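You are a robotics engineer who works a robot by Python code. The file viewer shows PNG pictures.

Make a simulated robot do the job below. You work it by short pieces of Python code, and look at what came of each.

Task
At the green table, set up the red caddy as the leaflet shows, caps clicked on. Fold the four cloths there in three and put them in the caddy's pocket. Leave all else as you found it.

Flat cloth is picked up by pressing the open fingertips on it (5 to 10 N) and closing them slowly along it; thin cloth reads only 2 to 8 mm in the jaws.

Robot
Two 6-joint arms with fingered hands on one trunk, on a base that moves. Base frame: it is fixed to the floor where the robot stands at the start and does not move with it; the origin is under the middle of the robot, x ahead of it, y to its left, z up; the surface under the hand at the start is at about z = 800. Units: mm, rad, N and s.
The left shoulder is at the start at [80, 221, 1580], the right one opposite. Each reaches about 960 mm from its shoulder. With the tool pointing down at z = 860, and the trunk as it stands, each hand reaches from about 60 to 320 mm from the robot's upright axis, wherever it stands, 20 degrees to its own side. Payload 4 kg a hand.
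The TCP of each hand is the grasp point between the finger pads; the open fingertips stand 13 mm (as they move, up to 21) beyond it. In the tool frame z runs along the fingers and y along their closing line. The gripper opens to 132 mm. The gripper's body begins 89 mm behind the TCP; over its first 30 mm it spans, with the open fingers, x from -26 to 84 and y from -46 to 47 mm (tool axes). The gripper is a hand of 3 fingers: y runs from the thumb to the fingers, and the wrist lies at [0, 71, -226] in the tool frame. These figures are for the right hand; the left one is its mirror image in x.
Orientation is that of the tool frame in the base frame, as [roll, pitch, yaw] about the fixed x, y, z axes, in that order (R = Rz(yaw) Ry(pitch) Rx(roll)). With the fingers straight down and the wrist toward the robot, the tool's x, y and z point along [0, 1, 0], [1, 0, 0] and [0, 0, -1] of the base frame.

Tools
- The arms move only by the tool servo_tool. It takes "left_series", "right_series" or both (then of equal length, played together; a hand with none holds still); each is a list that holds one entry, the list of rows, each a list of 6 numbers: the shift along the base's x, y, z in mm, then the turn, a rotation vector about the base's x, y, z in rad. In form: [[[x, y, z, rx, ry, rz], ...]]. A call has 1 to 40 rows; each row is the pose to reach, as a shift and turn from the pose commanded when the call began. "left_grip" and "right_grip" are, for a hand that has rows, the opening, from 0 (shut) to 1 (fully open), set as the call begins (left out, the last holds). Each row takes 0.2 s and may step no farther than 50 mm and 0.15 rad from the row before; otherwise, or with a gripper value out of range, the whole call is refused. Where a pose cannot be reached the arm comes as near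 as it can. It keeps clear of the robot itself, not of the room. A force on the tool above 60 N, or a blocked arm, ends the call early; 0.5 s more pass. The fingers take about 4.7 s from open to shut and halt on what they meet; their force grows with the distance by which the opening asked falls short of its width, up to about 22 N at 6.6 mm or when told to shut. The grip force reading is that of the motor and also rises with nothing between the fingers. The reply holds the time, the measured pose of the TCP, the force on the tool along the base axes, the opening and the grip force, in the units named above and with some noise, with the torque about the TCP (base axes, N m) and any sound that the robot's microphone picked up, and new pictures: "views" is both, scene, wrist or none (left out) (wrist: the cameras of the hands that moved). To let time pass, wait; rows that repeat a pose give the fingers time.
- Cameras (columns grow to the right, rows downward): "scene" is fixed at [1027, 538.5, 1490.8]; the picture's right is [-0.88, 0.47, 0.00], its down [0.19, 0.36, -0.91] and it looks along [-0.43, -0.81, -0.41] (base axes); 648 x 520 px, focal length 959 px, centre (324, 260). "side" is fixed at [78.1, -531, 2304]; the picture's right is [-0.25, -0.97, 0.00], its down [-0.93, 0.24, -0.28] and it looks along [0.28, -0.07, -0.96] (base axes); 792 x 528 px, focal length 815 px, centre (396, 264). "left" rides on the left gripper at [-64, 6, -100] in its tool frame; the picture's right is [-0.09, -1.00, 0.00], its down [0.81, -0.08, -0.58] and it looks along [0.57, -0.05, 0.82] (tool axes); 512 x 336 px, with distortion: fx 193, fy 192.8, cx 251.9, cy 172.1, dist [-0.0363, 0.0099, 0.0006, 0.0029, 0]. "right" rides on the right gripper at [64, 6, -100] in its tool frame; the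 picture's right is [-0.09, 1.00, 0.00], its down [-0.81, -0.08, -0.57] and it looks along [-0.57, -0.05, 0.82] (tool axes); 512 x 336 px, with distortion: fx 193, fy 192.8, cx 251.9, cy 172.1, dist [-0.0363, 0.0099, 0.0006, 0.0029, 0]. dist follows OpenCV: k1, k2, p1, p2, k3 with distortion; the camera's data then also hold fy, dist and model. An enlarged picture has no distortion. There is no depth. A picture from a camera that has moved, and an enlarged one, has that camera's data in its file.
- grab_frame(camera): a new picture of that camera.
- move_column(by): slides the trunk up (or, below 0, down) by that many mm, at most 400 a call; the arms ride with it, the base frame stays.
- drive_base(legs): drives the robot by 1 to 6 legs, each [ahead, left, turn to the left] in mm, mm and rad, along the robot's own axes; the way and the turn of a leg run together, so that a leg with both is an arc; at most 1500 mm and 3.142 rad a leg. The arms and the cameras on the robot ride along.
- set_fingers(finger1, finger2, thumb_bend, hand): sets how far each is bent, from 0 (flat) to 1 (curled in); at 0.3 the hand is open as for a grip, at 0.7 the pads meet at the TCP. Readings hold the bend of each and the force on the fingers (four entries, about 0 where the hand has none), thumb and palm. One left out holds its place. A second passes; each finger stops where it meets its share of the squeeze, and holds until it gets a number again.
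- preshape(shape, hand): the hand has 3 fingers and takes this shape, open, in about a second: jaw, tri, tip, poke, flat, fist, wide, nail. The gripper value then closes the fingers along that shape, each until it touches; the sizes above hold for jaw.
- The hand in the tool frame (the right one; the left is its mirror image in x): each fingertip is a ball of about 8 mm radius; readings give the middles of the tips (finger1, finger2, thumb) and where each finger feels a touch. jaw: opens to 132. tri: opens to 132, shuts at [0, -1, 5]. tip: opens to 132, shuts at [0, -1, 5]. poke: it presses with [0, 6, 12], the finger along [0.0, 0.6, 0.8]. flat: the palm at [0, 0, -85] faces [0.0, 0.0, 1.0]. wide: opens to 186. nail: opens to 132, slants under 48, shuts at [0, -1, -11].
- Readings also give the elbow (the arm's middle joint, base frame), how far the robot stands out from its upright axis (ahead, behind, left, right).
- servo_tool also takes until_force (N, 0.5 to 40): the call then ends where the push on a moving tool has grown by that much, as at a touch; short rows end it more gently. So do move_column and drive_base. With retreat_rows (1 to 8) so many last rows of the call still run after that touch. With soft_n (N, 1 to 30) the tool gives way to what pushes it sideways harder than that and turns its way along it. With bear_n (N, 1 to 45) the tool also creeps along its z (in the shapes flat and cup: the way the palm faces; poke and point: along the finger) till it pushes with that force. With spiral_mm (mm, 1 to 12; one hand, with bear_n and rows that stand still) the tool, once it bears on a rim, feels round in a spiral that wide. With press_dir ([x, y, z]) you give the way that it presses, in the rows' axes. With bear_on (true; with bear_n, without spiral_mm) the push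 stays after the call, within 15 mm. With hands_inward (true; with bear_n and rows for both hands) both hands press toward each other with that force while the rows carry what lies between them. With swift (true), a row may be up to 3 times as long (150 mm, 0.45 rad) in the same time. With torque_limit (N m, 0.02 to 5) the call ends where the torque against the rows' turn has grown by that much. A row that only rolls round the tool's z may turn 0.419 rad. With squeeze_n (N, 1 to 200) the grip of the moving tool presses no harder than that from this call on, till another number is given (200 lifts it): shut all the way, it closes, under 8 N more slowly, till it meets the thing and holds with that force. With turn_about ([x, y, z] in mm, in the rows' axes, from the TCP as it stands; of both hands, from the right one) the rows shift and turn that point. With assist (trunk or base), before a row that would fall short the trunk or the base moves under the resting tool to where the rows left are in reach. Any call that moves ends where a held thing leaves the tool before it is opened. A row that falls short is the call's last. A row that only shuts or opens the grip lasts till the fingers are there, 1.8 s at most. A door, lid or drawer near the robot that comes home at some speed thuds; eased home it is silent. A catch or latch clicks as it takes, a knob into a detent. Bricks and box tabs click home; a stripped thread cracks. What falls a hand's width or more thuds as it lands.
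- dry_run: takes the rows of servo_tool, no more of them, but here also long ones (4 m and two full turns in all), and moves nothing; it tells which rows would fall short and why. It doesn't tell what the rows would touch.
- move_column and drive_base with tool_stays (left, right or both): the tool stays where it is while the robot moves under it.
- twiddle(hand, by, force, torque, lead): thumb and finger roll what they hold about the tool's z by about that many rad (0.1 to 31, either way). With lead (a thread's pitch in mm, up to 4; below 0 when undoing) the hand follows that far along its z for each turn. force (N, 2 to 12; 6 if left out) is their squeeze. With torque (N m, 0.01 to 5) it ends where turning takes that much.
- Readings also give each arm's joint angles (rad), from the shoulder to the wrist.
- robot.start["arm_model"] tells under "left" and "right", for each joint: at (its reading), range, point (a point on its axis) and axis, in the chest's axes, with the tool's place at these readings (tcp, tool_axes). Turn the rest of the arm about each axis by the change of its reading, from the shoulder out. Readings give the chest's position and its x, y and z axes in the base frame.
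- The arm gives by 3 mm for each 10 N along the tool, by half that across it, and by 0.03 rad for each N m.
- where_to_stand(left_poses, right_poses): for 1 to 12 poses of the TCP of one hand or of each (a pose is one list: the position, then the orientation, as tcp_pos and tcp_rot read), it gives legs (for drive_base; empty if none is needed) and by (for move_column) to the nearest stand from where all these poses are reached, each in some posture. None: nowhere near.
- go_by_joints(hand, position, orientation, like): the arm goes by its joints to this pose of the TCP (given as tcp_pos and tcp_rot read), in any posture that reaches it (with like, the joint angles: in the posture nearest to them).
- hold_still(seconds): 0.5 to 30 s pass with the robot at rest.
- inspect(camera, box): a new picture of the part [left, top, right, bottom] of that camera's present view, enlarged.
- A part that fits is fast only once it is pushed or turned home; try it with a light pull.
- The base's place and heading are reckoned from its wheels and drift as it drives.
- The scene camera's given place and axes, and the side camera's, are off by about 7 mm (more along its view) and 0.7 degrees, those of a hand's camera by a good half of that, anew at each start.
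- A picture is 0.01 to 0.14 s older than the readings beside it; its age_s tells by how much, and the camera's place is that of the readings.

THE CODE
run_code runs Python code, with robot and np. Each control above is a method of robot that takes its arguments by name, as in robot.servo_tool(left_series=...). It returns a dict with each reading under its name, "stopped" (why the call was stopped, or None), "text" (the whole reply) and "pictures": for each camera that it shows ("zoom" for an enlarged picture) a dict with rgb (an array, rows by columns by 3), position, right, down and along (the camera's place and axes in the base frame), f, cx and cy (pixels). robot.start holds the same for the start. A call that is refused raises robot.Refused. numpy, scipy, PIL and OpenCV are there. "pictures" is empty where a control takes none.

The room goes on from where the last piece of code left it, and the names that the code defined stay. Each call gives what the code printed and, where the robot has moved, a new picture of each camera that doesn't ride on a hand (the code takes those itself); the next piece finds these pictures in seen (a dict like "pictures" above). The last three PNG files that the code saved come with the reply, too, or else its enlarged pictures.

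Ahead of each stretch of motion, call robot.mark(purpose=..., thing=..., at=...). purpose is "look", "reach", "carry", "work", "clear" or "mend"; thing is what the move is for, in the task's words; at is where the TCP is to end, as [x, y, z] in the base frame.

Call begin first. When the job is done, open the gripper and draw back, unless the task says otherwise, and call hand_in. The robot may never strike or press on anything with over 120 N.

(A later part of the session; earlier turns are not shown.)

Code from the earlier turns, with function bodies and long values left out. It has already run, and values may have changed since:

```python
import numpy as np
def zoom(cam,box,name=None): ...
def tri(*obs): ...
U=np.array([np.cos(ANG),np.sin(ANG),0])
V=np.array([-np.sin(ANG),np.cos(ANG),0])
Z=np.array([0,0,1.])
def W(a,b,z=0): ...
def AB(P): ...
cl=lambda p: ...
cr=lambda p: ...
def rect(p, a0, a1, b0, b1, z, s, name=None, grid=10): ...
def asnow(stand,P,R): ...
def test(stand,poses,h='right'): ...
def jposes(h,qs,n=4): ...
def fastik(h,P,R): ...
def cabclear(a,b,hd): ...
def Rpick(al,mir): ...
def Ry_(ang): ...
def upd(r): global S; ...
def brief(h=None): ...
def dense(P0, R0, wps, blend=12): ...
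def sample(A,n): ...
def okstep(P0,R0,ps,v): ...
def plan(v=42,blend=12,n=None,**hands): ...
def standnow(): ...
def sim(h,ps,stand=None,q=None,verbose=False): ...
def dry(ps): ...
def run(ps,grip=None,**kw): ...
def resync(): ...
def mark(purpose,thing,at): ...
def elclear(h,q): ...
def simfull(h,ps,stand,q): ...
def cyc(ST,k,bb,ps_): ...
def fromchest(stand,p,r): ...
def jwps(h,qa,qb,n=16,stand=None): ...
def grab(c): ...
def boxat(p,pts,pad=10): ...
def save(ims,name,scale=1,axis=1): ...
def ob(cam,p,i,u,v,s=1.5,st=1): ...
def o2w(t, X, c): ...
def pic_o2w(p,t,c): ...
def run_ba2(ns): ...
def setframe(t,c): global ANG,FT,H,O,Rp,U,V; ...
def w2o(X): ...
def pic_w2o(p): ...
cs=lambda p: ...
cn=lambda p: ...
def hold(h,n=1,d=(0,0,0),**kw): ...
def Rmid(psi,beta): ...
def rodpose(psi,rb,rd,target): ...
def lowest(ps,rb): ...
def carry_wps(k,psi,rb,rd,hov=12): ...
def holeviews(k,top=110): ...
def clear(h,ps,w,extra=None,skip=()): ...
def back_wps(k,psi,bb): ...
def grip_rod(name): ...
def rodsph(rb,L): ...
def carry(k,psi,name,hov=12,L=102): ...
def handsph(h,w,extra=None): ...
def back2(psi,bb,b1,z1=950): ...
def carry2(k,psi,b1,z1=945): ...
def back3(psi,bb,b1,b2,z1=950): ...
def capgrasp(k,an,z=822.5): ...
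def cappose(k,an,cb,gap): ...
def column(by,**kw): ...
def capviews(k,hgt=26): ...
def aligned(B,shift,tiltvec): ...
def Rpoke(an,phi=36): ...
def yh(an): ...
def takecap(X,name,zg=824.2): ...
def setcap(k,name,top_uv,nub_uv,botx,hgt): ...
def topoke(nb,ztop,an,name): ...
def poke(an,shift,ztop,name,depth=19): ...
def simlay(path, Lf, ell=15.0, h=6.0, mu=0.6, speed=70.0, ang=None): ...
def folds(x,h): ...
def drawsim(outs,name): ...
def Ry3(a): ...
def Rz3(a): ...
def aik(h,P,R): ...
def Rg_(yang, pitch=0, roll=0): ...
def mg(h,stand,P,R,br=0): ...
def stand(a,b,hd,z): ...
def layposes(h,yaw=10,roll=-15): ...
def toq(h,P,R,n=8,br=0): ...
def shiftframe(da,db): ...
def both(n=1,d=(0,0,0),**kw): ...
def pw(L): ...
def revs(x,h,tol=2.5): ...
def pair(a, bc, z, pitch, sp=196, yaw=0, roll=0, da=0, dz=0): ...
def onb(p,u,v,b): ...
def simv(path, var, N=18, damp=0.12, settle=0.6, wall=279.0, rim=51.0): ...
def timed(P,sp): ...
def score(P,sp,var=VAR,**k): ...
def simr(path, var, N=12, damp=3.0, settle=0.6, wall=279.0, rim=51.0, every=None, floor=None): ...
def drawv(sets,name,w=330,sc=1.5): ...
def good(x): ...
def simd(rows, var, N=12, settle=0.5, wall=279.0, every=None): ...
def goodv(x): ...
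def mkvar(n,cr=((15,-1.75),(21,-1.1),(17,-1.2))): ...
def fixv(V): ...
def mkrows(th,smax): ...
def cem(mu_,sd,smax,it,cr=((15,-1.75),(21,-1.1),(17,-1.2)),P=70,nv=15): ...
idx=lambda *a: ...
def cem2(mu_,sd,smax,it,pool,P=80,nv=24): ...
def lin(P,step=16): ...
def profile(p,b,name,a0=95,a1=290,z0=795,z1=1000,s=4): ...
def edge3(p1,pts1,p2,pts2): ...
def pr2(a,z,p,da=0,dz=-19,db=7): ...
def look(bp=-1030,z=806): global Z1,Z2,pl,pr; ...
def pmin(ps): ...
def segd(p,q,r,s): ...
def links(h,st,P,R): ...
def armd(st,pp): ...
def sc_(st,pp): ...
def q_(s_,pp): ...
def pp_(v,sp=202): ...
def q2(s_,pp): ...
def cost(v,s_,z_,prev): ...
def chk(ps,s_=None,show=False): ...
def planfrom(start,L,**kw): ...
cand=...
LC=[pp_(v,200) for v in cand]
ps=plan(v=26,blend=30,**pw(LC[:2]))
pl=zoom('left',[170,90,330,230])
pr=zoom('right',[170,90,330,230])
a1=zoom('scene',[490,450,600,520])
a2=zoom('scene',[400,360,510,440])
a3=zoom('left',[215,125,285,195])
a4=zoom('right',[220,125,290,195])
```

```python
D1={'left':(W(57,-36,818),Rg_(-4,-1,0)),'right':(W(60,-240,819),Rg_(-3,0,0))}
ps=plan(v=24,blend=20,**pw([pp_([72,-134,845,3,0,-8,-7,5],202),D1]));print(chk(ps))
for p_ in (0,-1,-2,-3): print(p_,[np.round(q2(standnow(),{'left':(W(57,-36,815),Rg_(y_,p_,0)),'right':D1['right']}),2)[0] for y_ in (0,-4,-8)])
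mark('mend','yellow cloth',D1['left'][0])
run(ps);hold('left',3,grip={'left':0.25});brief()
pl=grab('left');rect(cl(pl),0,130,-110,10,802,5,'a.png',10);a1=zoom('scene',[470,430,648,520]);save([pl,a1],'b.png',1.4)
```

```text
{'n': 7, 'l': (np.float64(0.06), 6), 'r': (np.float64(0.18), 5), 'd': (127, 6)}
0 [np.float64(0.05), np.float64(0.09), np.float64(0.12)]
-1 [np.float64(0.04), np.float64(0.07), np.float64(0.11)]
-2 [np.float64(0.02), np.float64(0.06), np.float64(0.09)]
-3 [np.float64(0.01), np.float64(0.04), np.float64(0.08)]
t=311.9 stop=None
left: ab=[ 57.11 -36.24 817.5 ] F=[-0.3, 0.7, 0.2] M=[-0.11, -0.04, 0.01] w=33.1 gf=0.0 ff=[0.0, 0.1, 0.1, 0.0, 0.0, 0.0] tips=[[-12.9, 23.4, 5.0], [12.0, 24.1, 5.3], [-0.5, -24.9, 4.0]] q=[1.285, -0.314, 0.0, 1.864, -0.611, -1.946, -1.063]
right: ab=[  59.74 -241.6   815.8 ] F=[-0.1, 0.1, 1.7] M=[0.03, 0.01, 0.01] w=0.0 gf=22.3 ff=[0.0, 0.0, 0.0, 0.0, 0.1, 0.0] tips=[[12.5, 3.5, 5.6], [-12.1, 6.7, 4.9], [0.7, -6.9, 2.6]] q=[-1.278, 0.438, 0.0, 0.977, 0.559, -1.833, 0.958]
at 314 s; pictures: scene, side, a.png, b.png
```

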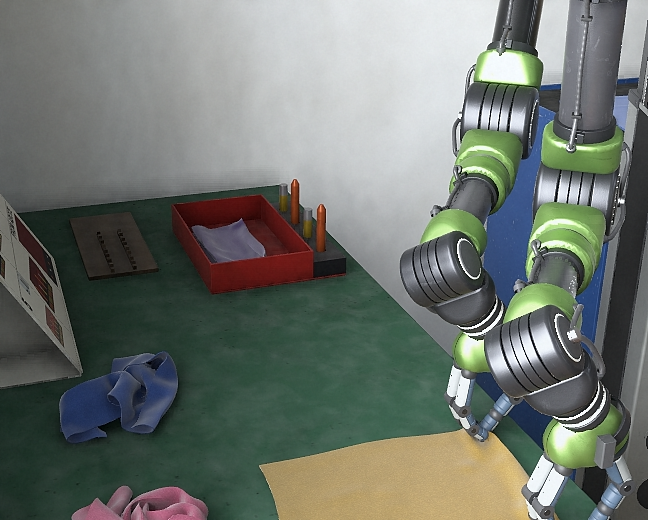

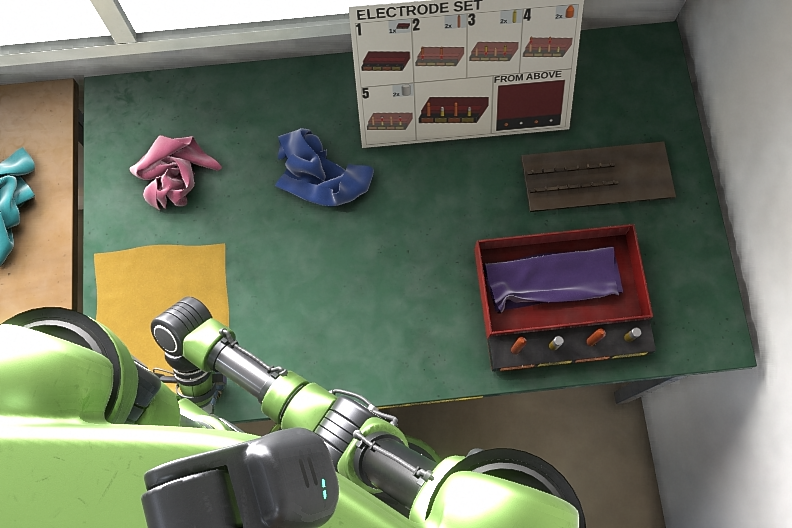

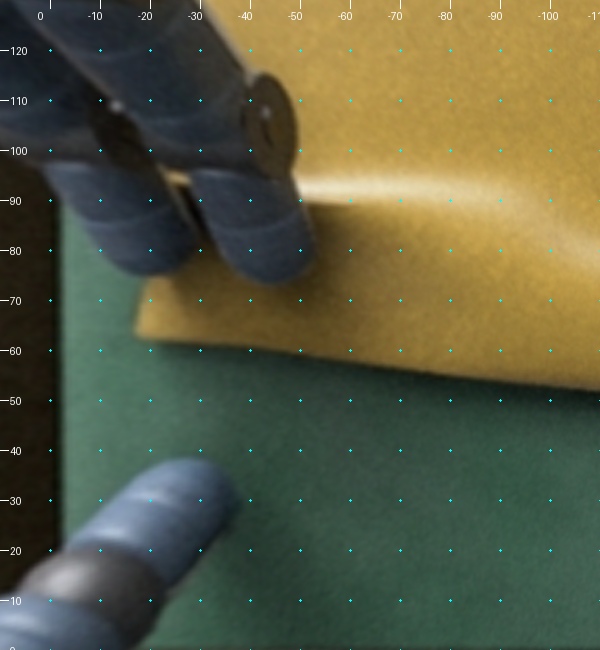

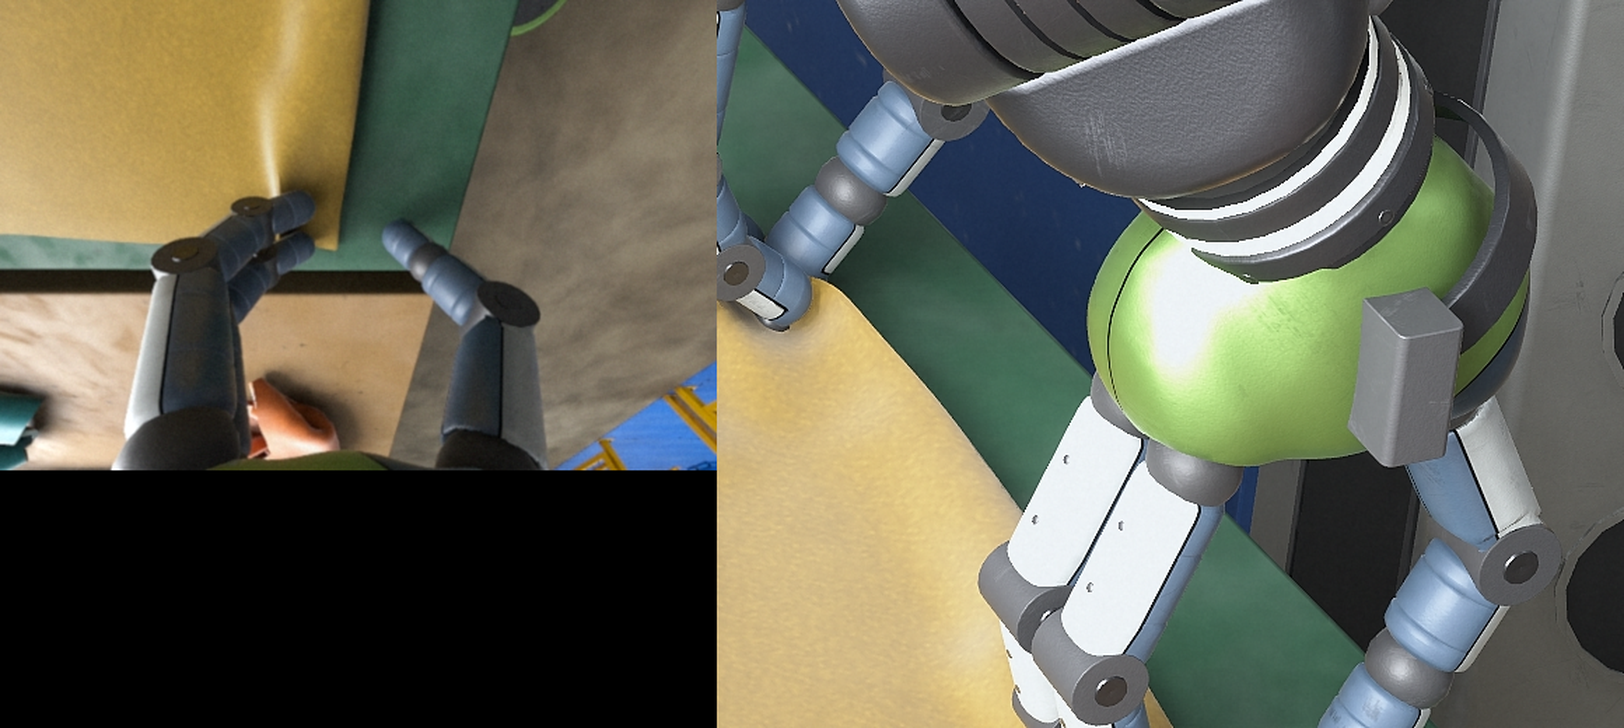

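```python
a3=zoom('left',[170,70,320,210]);a4=zoom('left',[150,0,330,130]);save([a3,a4],'a.png',1.5)
Z2=zoom('side',[70,220,270,420]);rect(cs(Z2),0,380,-300,20,802,2.5,'b.png',20)
pr=grab('right');rect(cr(pr),0,130,-290,-90,802,5,'c.png',10)
```

```text
at 319 s; pictures: a.png, b.png, c.png
```

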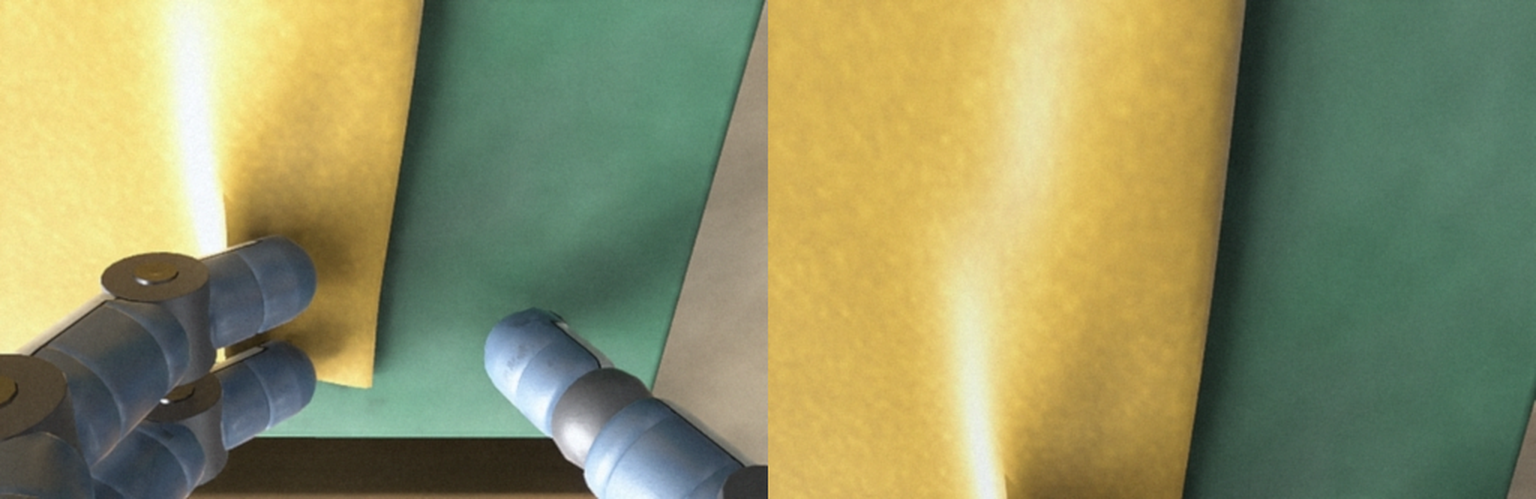

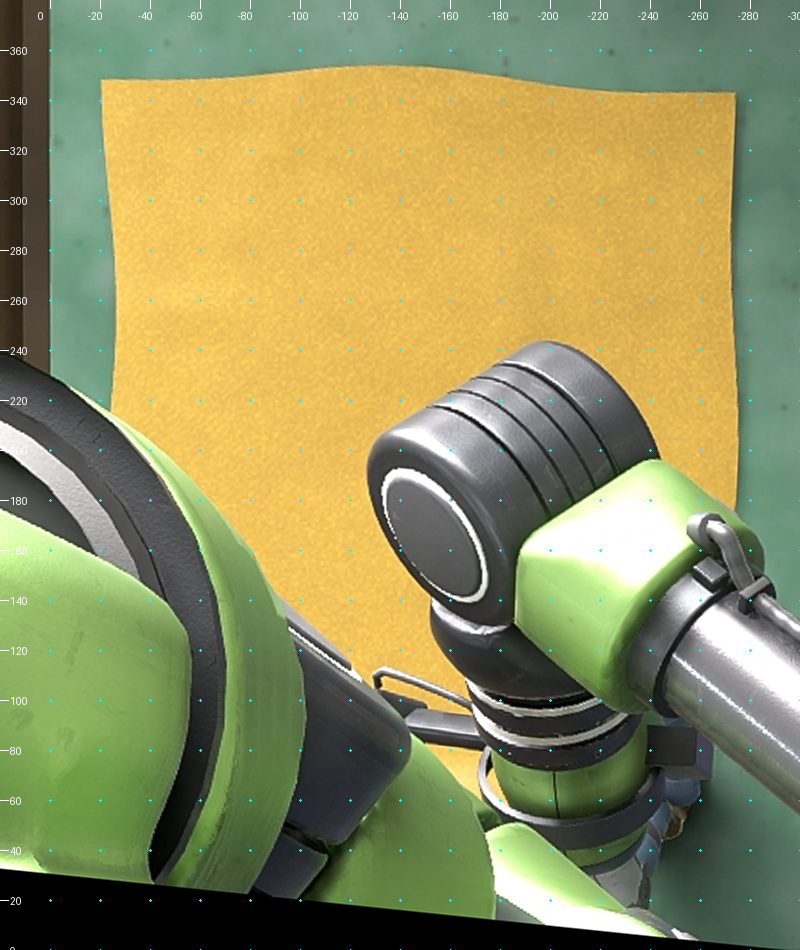

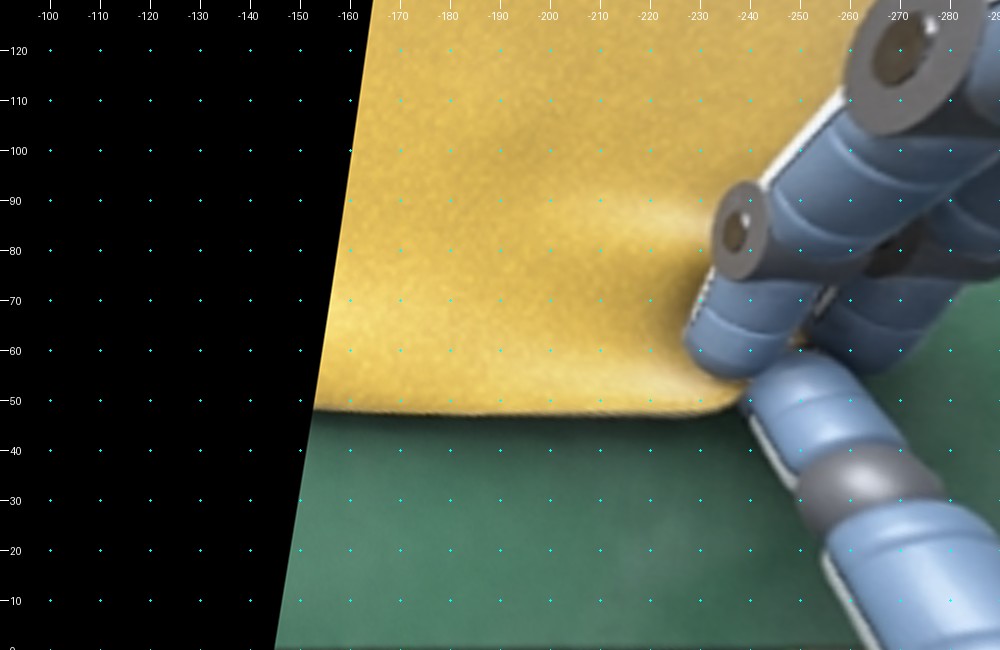

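```python
ps=plan(v=14,blend=5,left=[(W(60,-37,830),Rg_(-4,-1,0)),(W(74,-40,830),Rg_(-4,-1,0))]);print(chk(ps))
run(ps);brief('left')
pl=grab('left');rect(cl(pl),20,150,-110,10,805,5,'a.png',10);a1=zoom('scene',[470,440,610,520]);a3=zoom('left',[170,70,340,210]);save([a3,a1],'b.png',1.3)
```

```text
{'n': 2, 'l': (np.float64(-0.0), 1), 'r': (np.float64(0.18), 0), 'd': (124, 1)}
t=322.6 stop=None
left: ab=[ 73.34 -40.14 827.2 ] F=[0.4, 0.7, -0.7] M=[-0.12, 0.07, 0.01] w=33.3 gf=0.0 ff=[0.1, 0.0, 0.0, 0.0, 0.0, 0.0] tips=[[-12.9, 23.4, 5.0], [12.0, 24.1, 5.3], [-0.5, -24.9, 4.0]] q=[1.227, -0.297, 0.0, 1.878, -0.6, -2.005, -1.031]
at 325 s; pictures: scene, side, a.png, b.png
```

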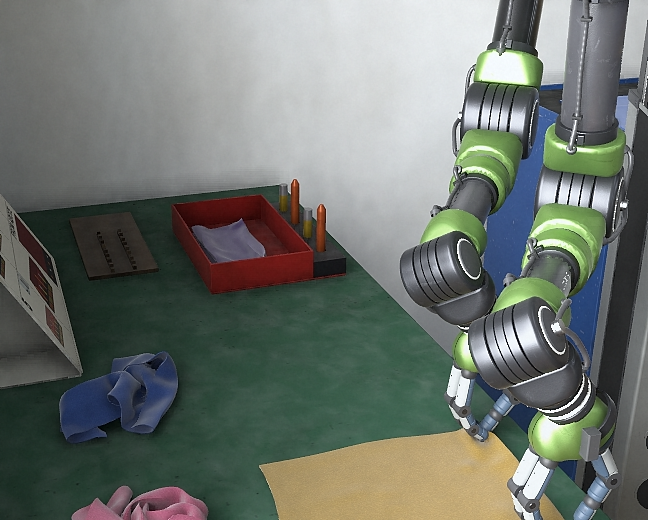

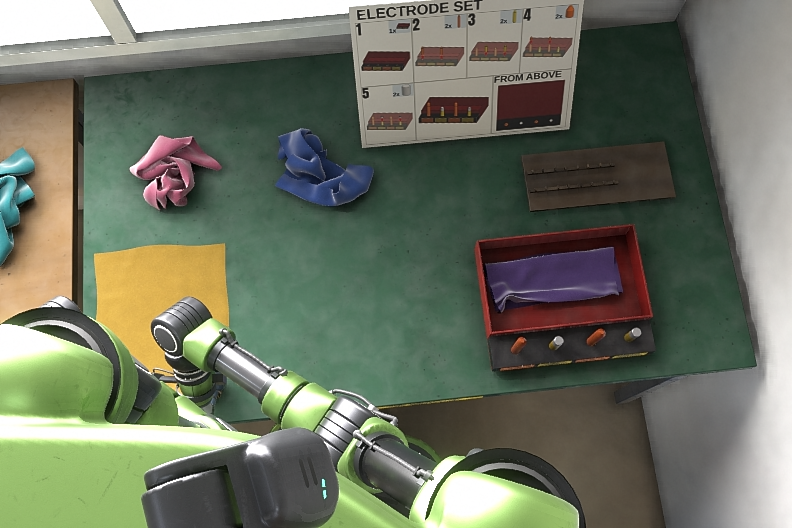

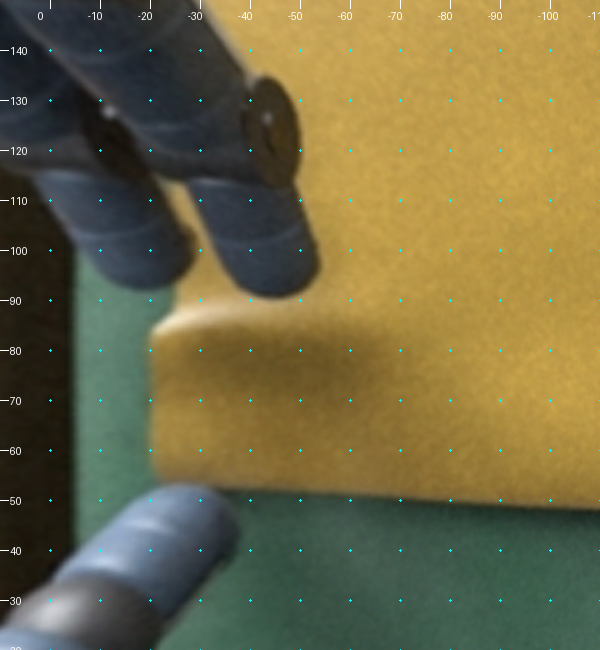

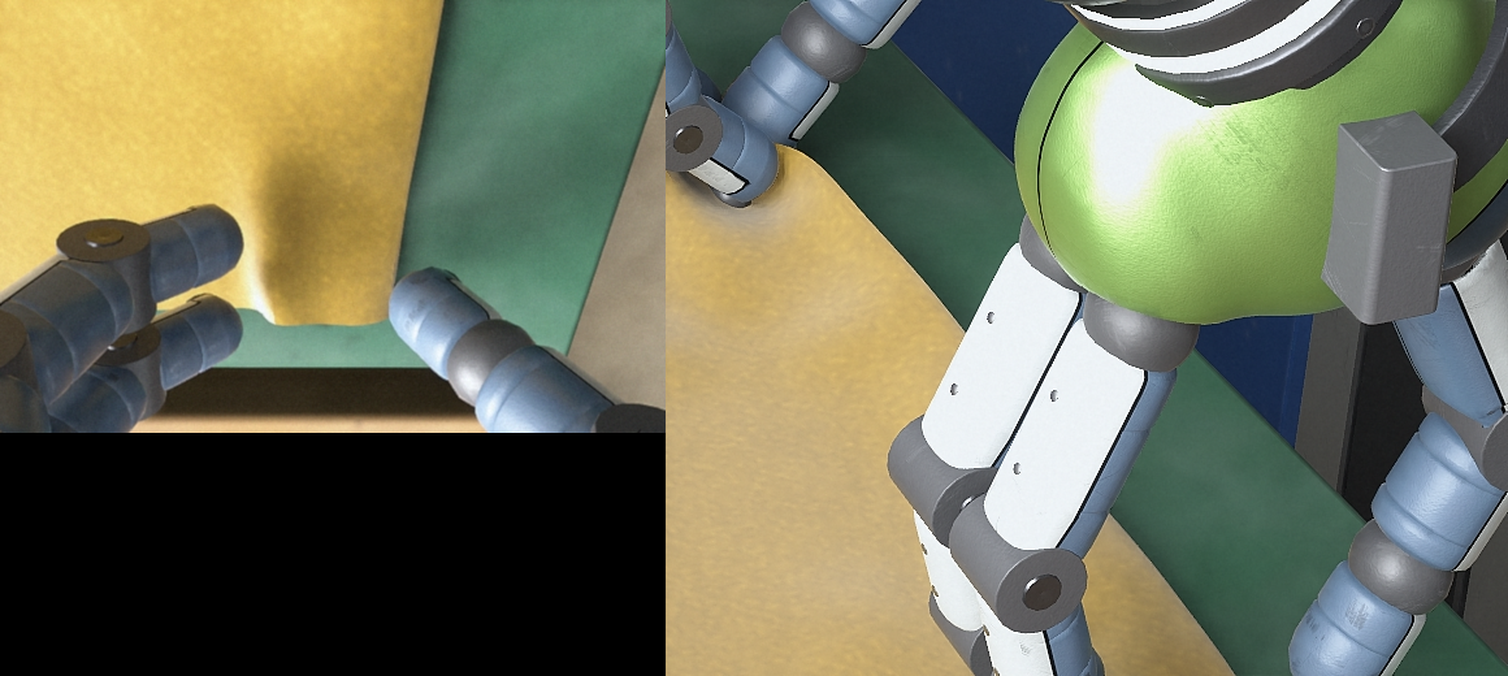

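```python
ps=plan(v=10,blend=3,left=[(W(67.5,-44,826),Rg_(-4,0,0)),(W(67.5,-44,820),Rg_(-4,0,0))]);print(chk(ps))
run(ps);hold('left',3,bear_n=7);brief('left')
hold('left',9,grip={'left':0},bear_n=7);brief()
a3=zoom('left',[190,100,320,210]);a1=zoom('scene',[490,450,600,520]);save([a3,a1],'b.png',1.3)
```

```text
{'n': 2, 'l': (np.float64(0.02), 0), 'r': (np.float64(0.18), 0), 'd': (125, 0)}
t=329.7 stop=None
left: ab=[ 67.6 -43.7 814. ] F=[0.8, -0.5, 9.6] M=[-0.12, -0.21, -0.01] w=34.2 gf=0.1 ff=[0.0, 0.0, 0.0, 0.1, 1.1, 0.1] tips=[[-12.9, 23.4, 5.0], [12.0, 24.1, 5.3], [-0.5, -24.9, 4.0]] q=[1.251, -0.319, 0.0, 1.862, -0.576, -1.943, -1.021]
t=333.6 stop=None
left: ab=[ 67.77 -43.48 815.  ] F=[1.1, -0.9, 6.7] M=[-0.03, 0.05, 0.0] w=0.0 gf=21.7 ff=[0.0, 0.0, 0.1, 0.0, 0.1, 0.0] tips=[[-11.9, 3.5, 5.5], [12.2, 6.1, 5.7], [-0.2, -7.1, 4.1]] q=[1.248, -0.318, 0.0, 1.864, -0.579, -1.95, -1.021]
right: ab=[  59.74 -241.6   815.8 ] F=[0.1, 0.5, 1.6] M=[0.03, 0.03, 0.0] w=0.0 gf=21.9 ff=[0.0, 0.0, 0.1, 0.0, 0.0, 0.1] tips=[[12.5, 3.5, 5.6], [-12.3, 5.6, 5.4], [0.7, -6.9, 2.6]] q=[-1.279, 0.44, 0.0, 0.974, 0.559, -1.831, 0.956]
at 335 s; pictures: scene, side, b.png
```

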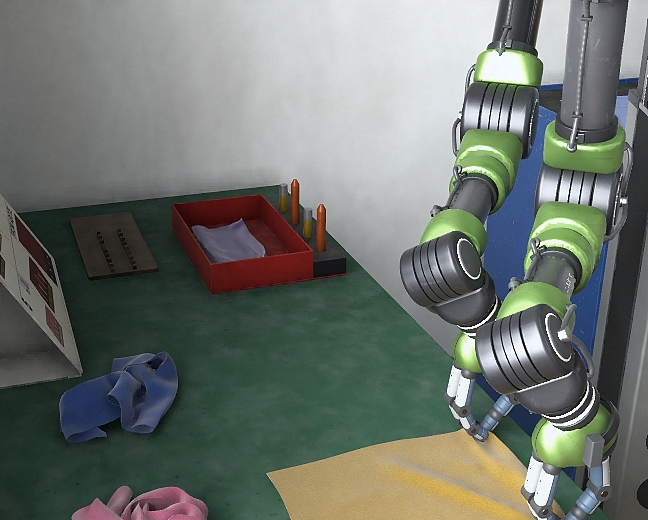

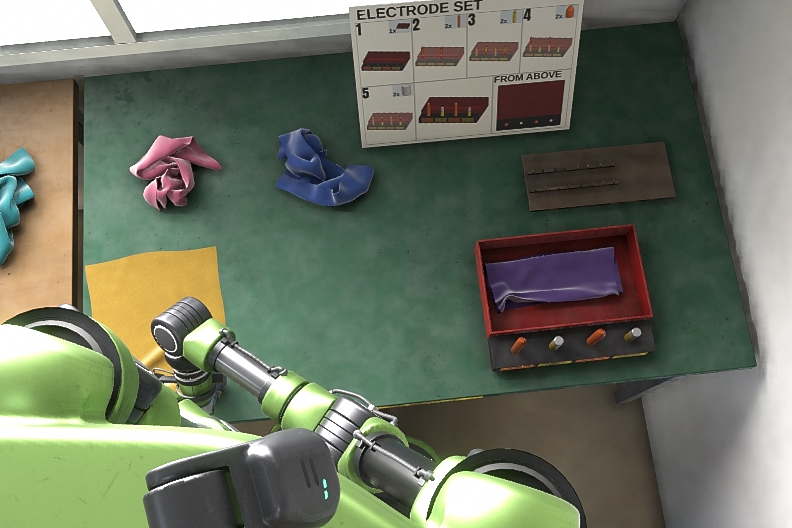

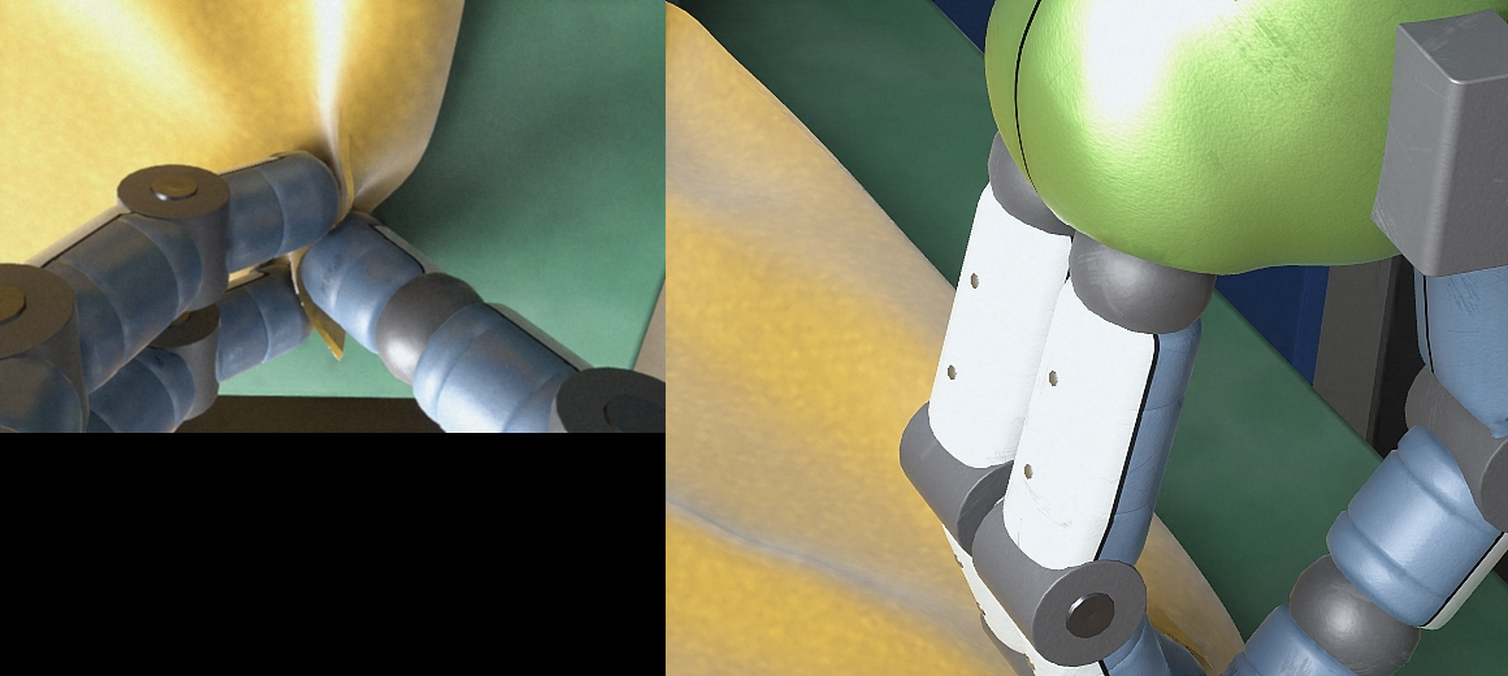

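```python
resync()
def pq(v,sp=196,dz=0,da=0):
    o=pp_(v,sp);o['left']=(o['left'][0]+dz*Z+da*U,o['left'][1]);return o
cand=[[74,-138,845,4,0,-8,-7,6],[130,-110,900,15,0,-14,-8,13],[200,-95,990,31,0,-14,-6,17],[290,-100,1090,51,0,-12,-4,16],[390,-130,1165,67,0,-6,0,10],[445,-270,1172,78,0,0,0,2],[440,-420,1172,78,0,0,0,-3],[390,-580,1172,76,0,2,2,-6],[290,-770,1172,74,0,5,5,-10],[235,-900,1172,72,0,5,5,-10]]
LC=[pq(v,195,dz=-min(20,3+6*i)) for i,v in enumerate(cand)]
ps=plan(v=30,blend=40,**pw(LC));print(chk(ps))
mark('carry','yellow cloth',LC[-1]['right'][0])
run(ps);brief()
robot.hold_still(seconds=1.0)
Z1=zoom('scene',[120,0,400,300]);pl=grab('left');pr=grab('right');save([Z1],'a.png',1.3);save([pl,pr],'b.png',1.6)
```

```text
{'n': 47, 'l': (np.float64(0.07), 0), 'r': (np.float64(0.18), 0), 'd': (128, 0)}
t=348.2 stop=None
left: ab=[ 234.63 -802.76 1148.9 ] F=[-0.2, 0.3, -0.7] M=[-0.1, -0.14, -0.06] w=0.0 gf=21.6 ff=[0.0, 0.1, 0.0, 0.1, 0.1, 0.0] tips=[[-11.6, 3.7, 3.3], [12.4, 5.2, 5.2], [0.2, -5.9, 4.1]] q=[-1.023, 0.504, 0.0, 1.588, -0.524, -1.733, 1.344]
right: ab=[ 235.6  -997.45 1171.1 ] F=[-0.7, -1.1, -0.4] M=[0.03, -0.14, 0.25] w=0.0 gf=21.6 ff=[0.0, 0.1, 0.0, 0.1, 0.0, 0.1] tips=[[11.9, 2.3, 4.7], [-12.4, 4.9, 4.7], [-0.6, -5.9, 1.5]] q=[0.496, 0.241, 0.0, 2.082, 0.3, -1.778, -0.852]
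at 352 s; pictures: scene, side, a.png, b.png
```

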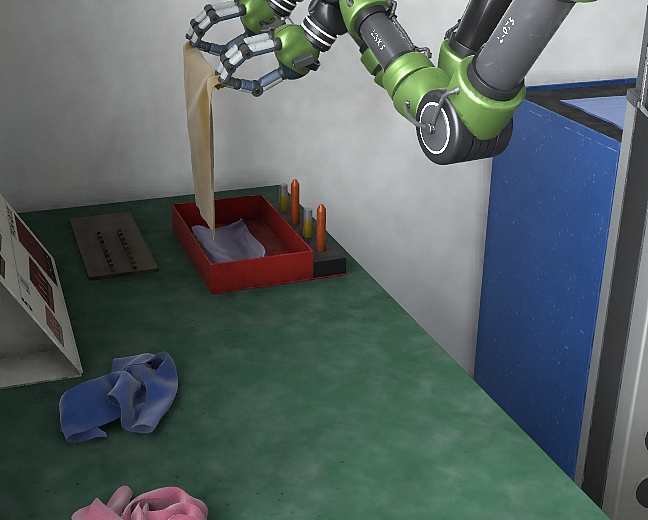

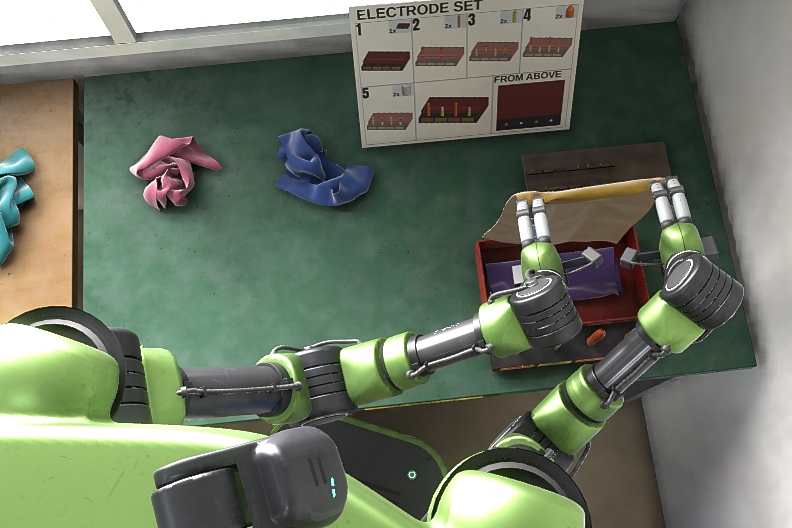

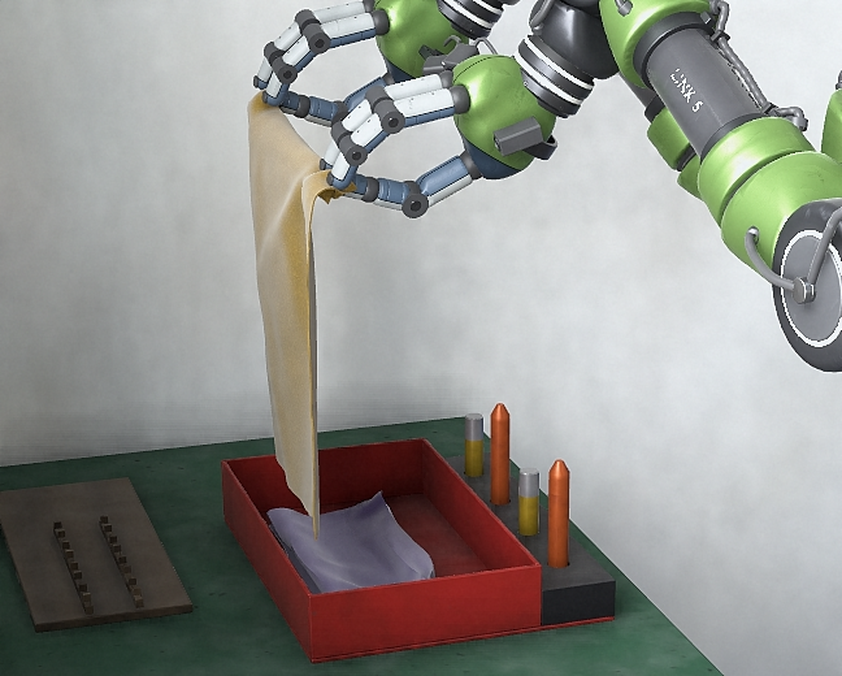

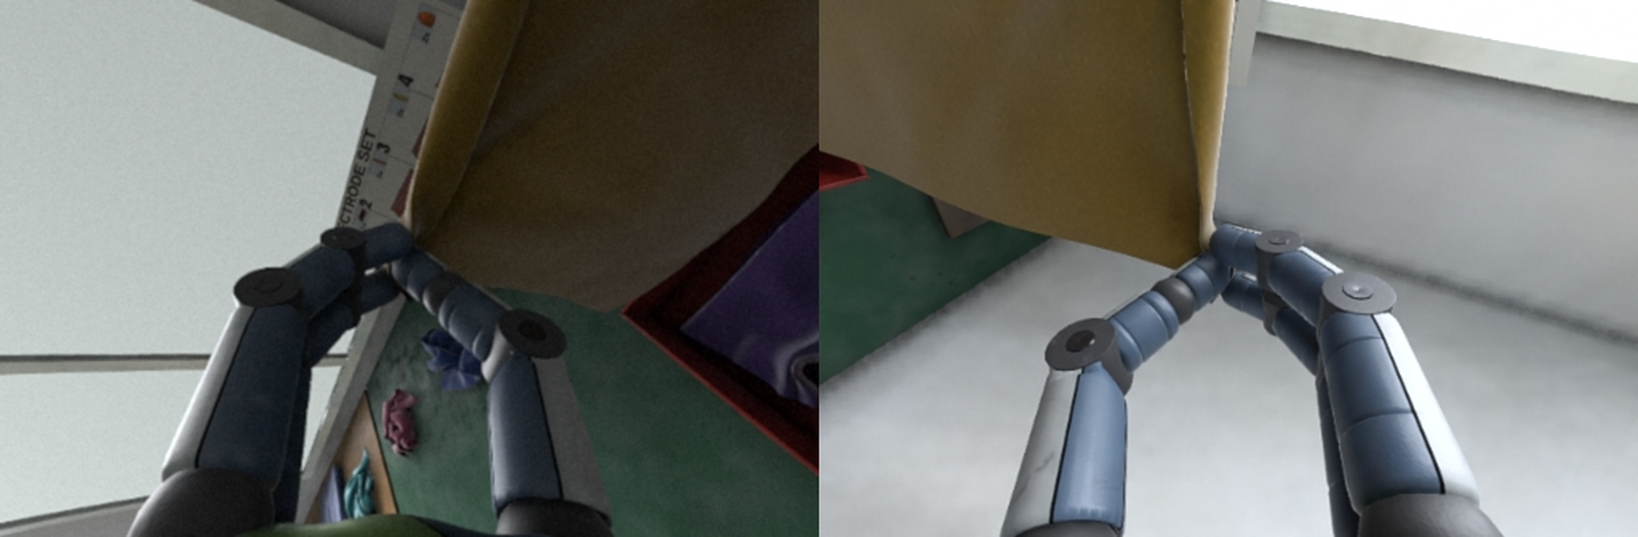

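```python
sd=cs(seen['side'])
X,e=tri((cn(Z1),318/1.3,541/1.3),(cl(pl),615/1.6,312/1.6));print(AB(X),e)
X,e=tri((cn(Z1),318/1.3,541/1.3),(sd,482,238));print(AB(X),e)
for b_ in (-1005,-1015,-1025): print(b_,onb(cn(Z1),276/1.3,462/1.3,b_))
save([seen['side']['rgb'][160:320,460:720]],'a.png',5)
```

```text
[ 271.52 -765.35  893.4 ] [0.3, 0.3]
[ 272.72 -759.01  896.  ] [0.0, 0.0]
-1005 [  247.19 -1005.     867.08]
-1015 [  245.01 -1015.     863.3 ]
-1025 [  242.82 -1025.     859.53]
at 352 s; pictures: a.png
```

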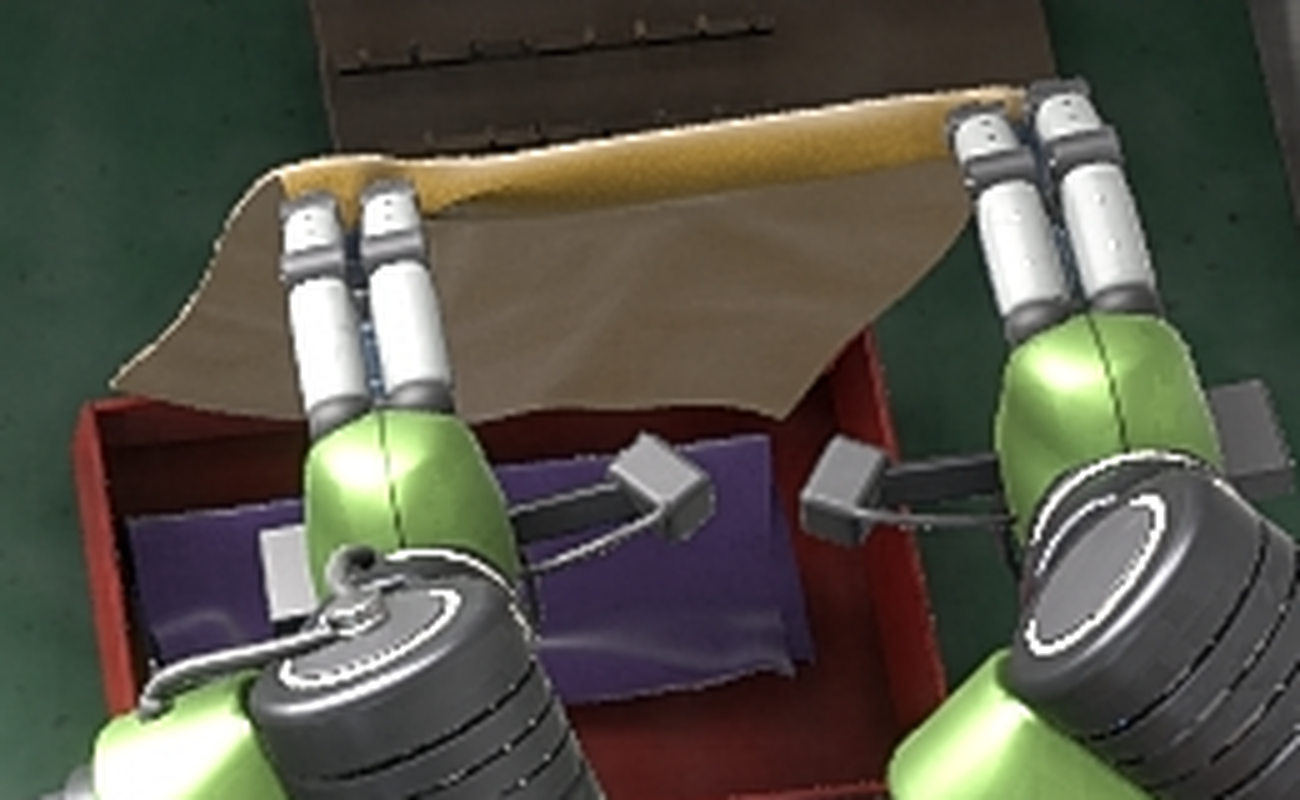

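```python
X,e=tri((cn(Z1),276/1.3,462/1.3),(sd,616,243.6));print(AB(X),e)
a1=zoom('scene',[190,55,260,115]);a3=zoom('left',[200,110,340,240]);save([a1,a3],'a.png',1.4)
```

```text
[  245.89 -1010.5    865.  ] [0.1, 0.1]
at 355 s; pictures: a.png
```

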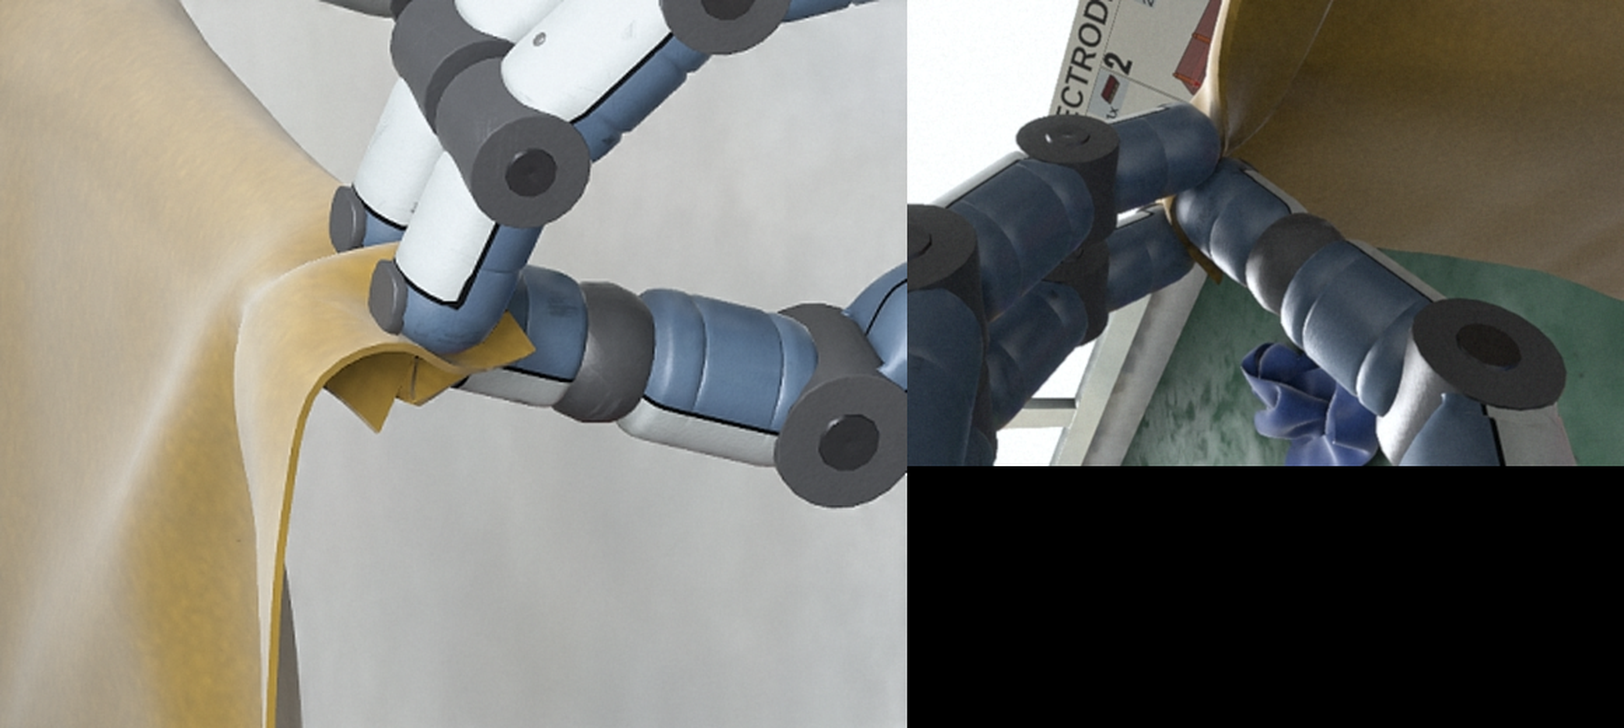

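```python
def py(a,z,p,al,zl,db=0,sp=192,pl_=None):
    return {'left':(W(al,-903+sp/2+db,zl),Rg_(10,p if pl_ is None else pl_,-9)),'right':(W(a,-903-sp/2+db,z),Rg_(4,p,-5-min(6,p/8)))}
ps=plan(v=10,blend=5,**pw([py(246,1172,65,240,1127,db=2)]));print(chk(ps))
run(ps);upd(robot.hold_still(seconds=1.0));brief()
Z1=zoom('scene',[150,140,350,300]);Z2=grab('side');pl=grab('left');save([Z1],'a.png',1.5);save([Z2['rgb'][160:320,460:720]],'b.png',5)
```

```text
{'n': 6, 'l': (np.float64(0.27), 0), 'r': (np.float64(0.12), 5), 'd': (138, 5)}
t=360.7 stop=None
left: ab=[ 239.4 -805.7 1124.2] F=[-0.6, 0.9, 0.0] M=[-0.15, -0.11, -0.11] w=0.0 gf=21.8 ff=[0.0, 0.0, 0.0, 0.0, 0.0, 0.1] tips=[[-11.6, 3.7, 3.3], [12.4, 5.2, 5.2], [0.2, -5.9, 4.1]] q=[-0.981, 0.503, 0.0, 1.581, -0.384, -1.71, 1.4]
right: ab=[ 246.18 -997.22 1171.  ] F=[-0.4, -0.7, 0.1] M=[0.04, -0.05, 0.19] w=0.0 gf=22.0 ff=[0.0, 0.0, 0.0, 0.0, 0.0, 0.0] tips=[[11.9, 2.3, 4.7], [-12.7, 5.3, 4.9], [-0.6, -5.9, 1.5]] q=[0.435, 0.309, 0.0, 2.059, 0.182, -1.894, -0.824]
at 363 s; pictures: scene, side, a.png, b.png
```

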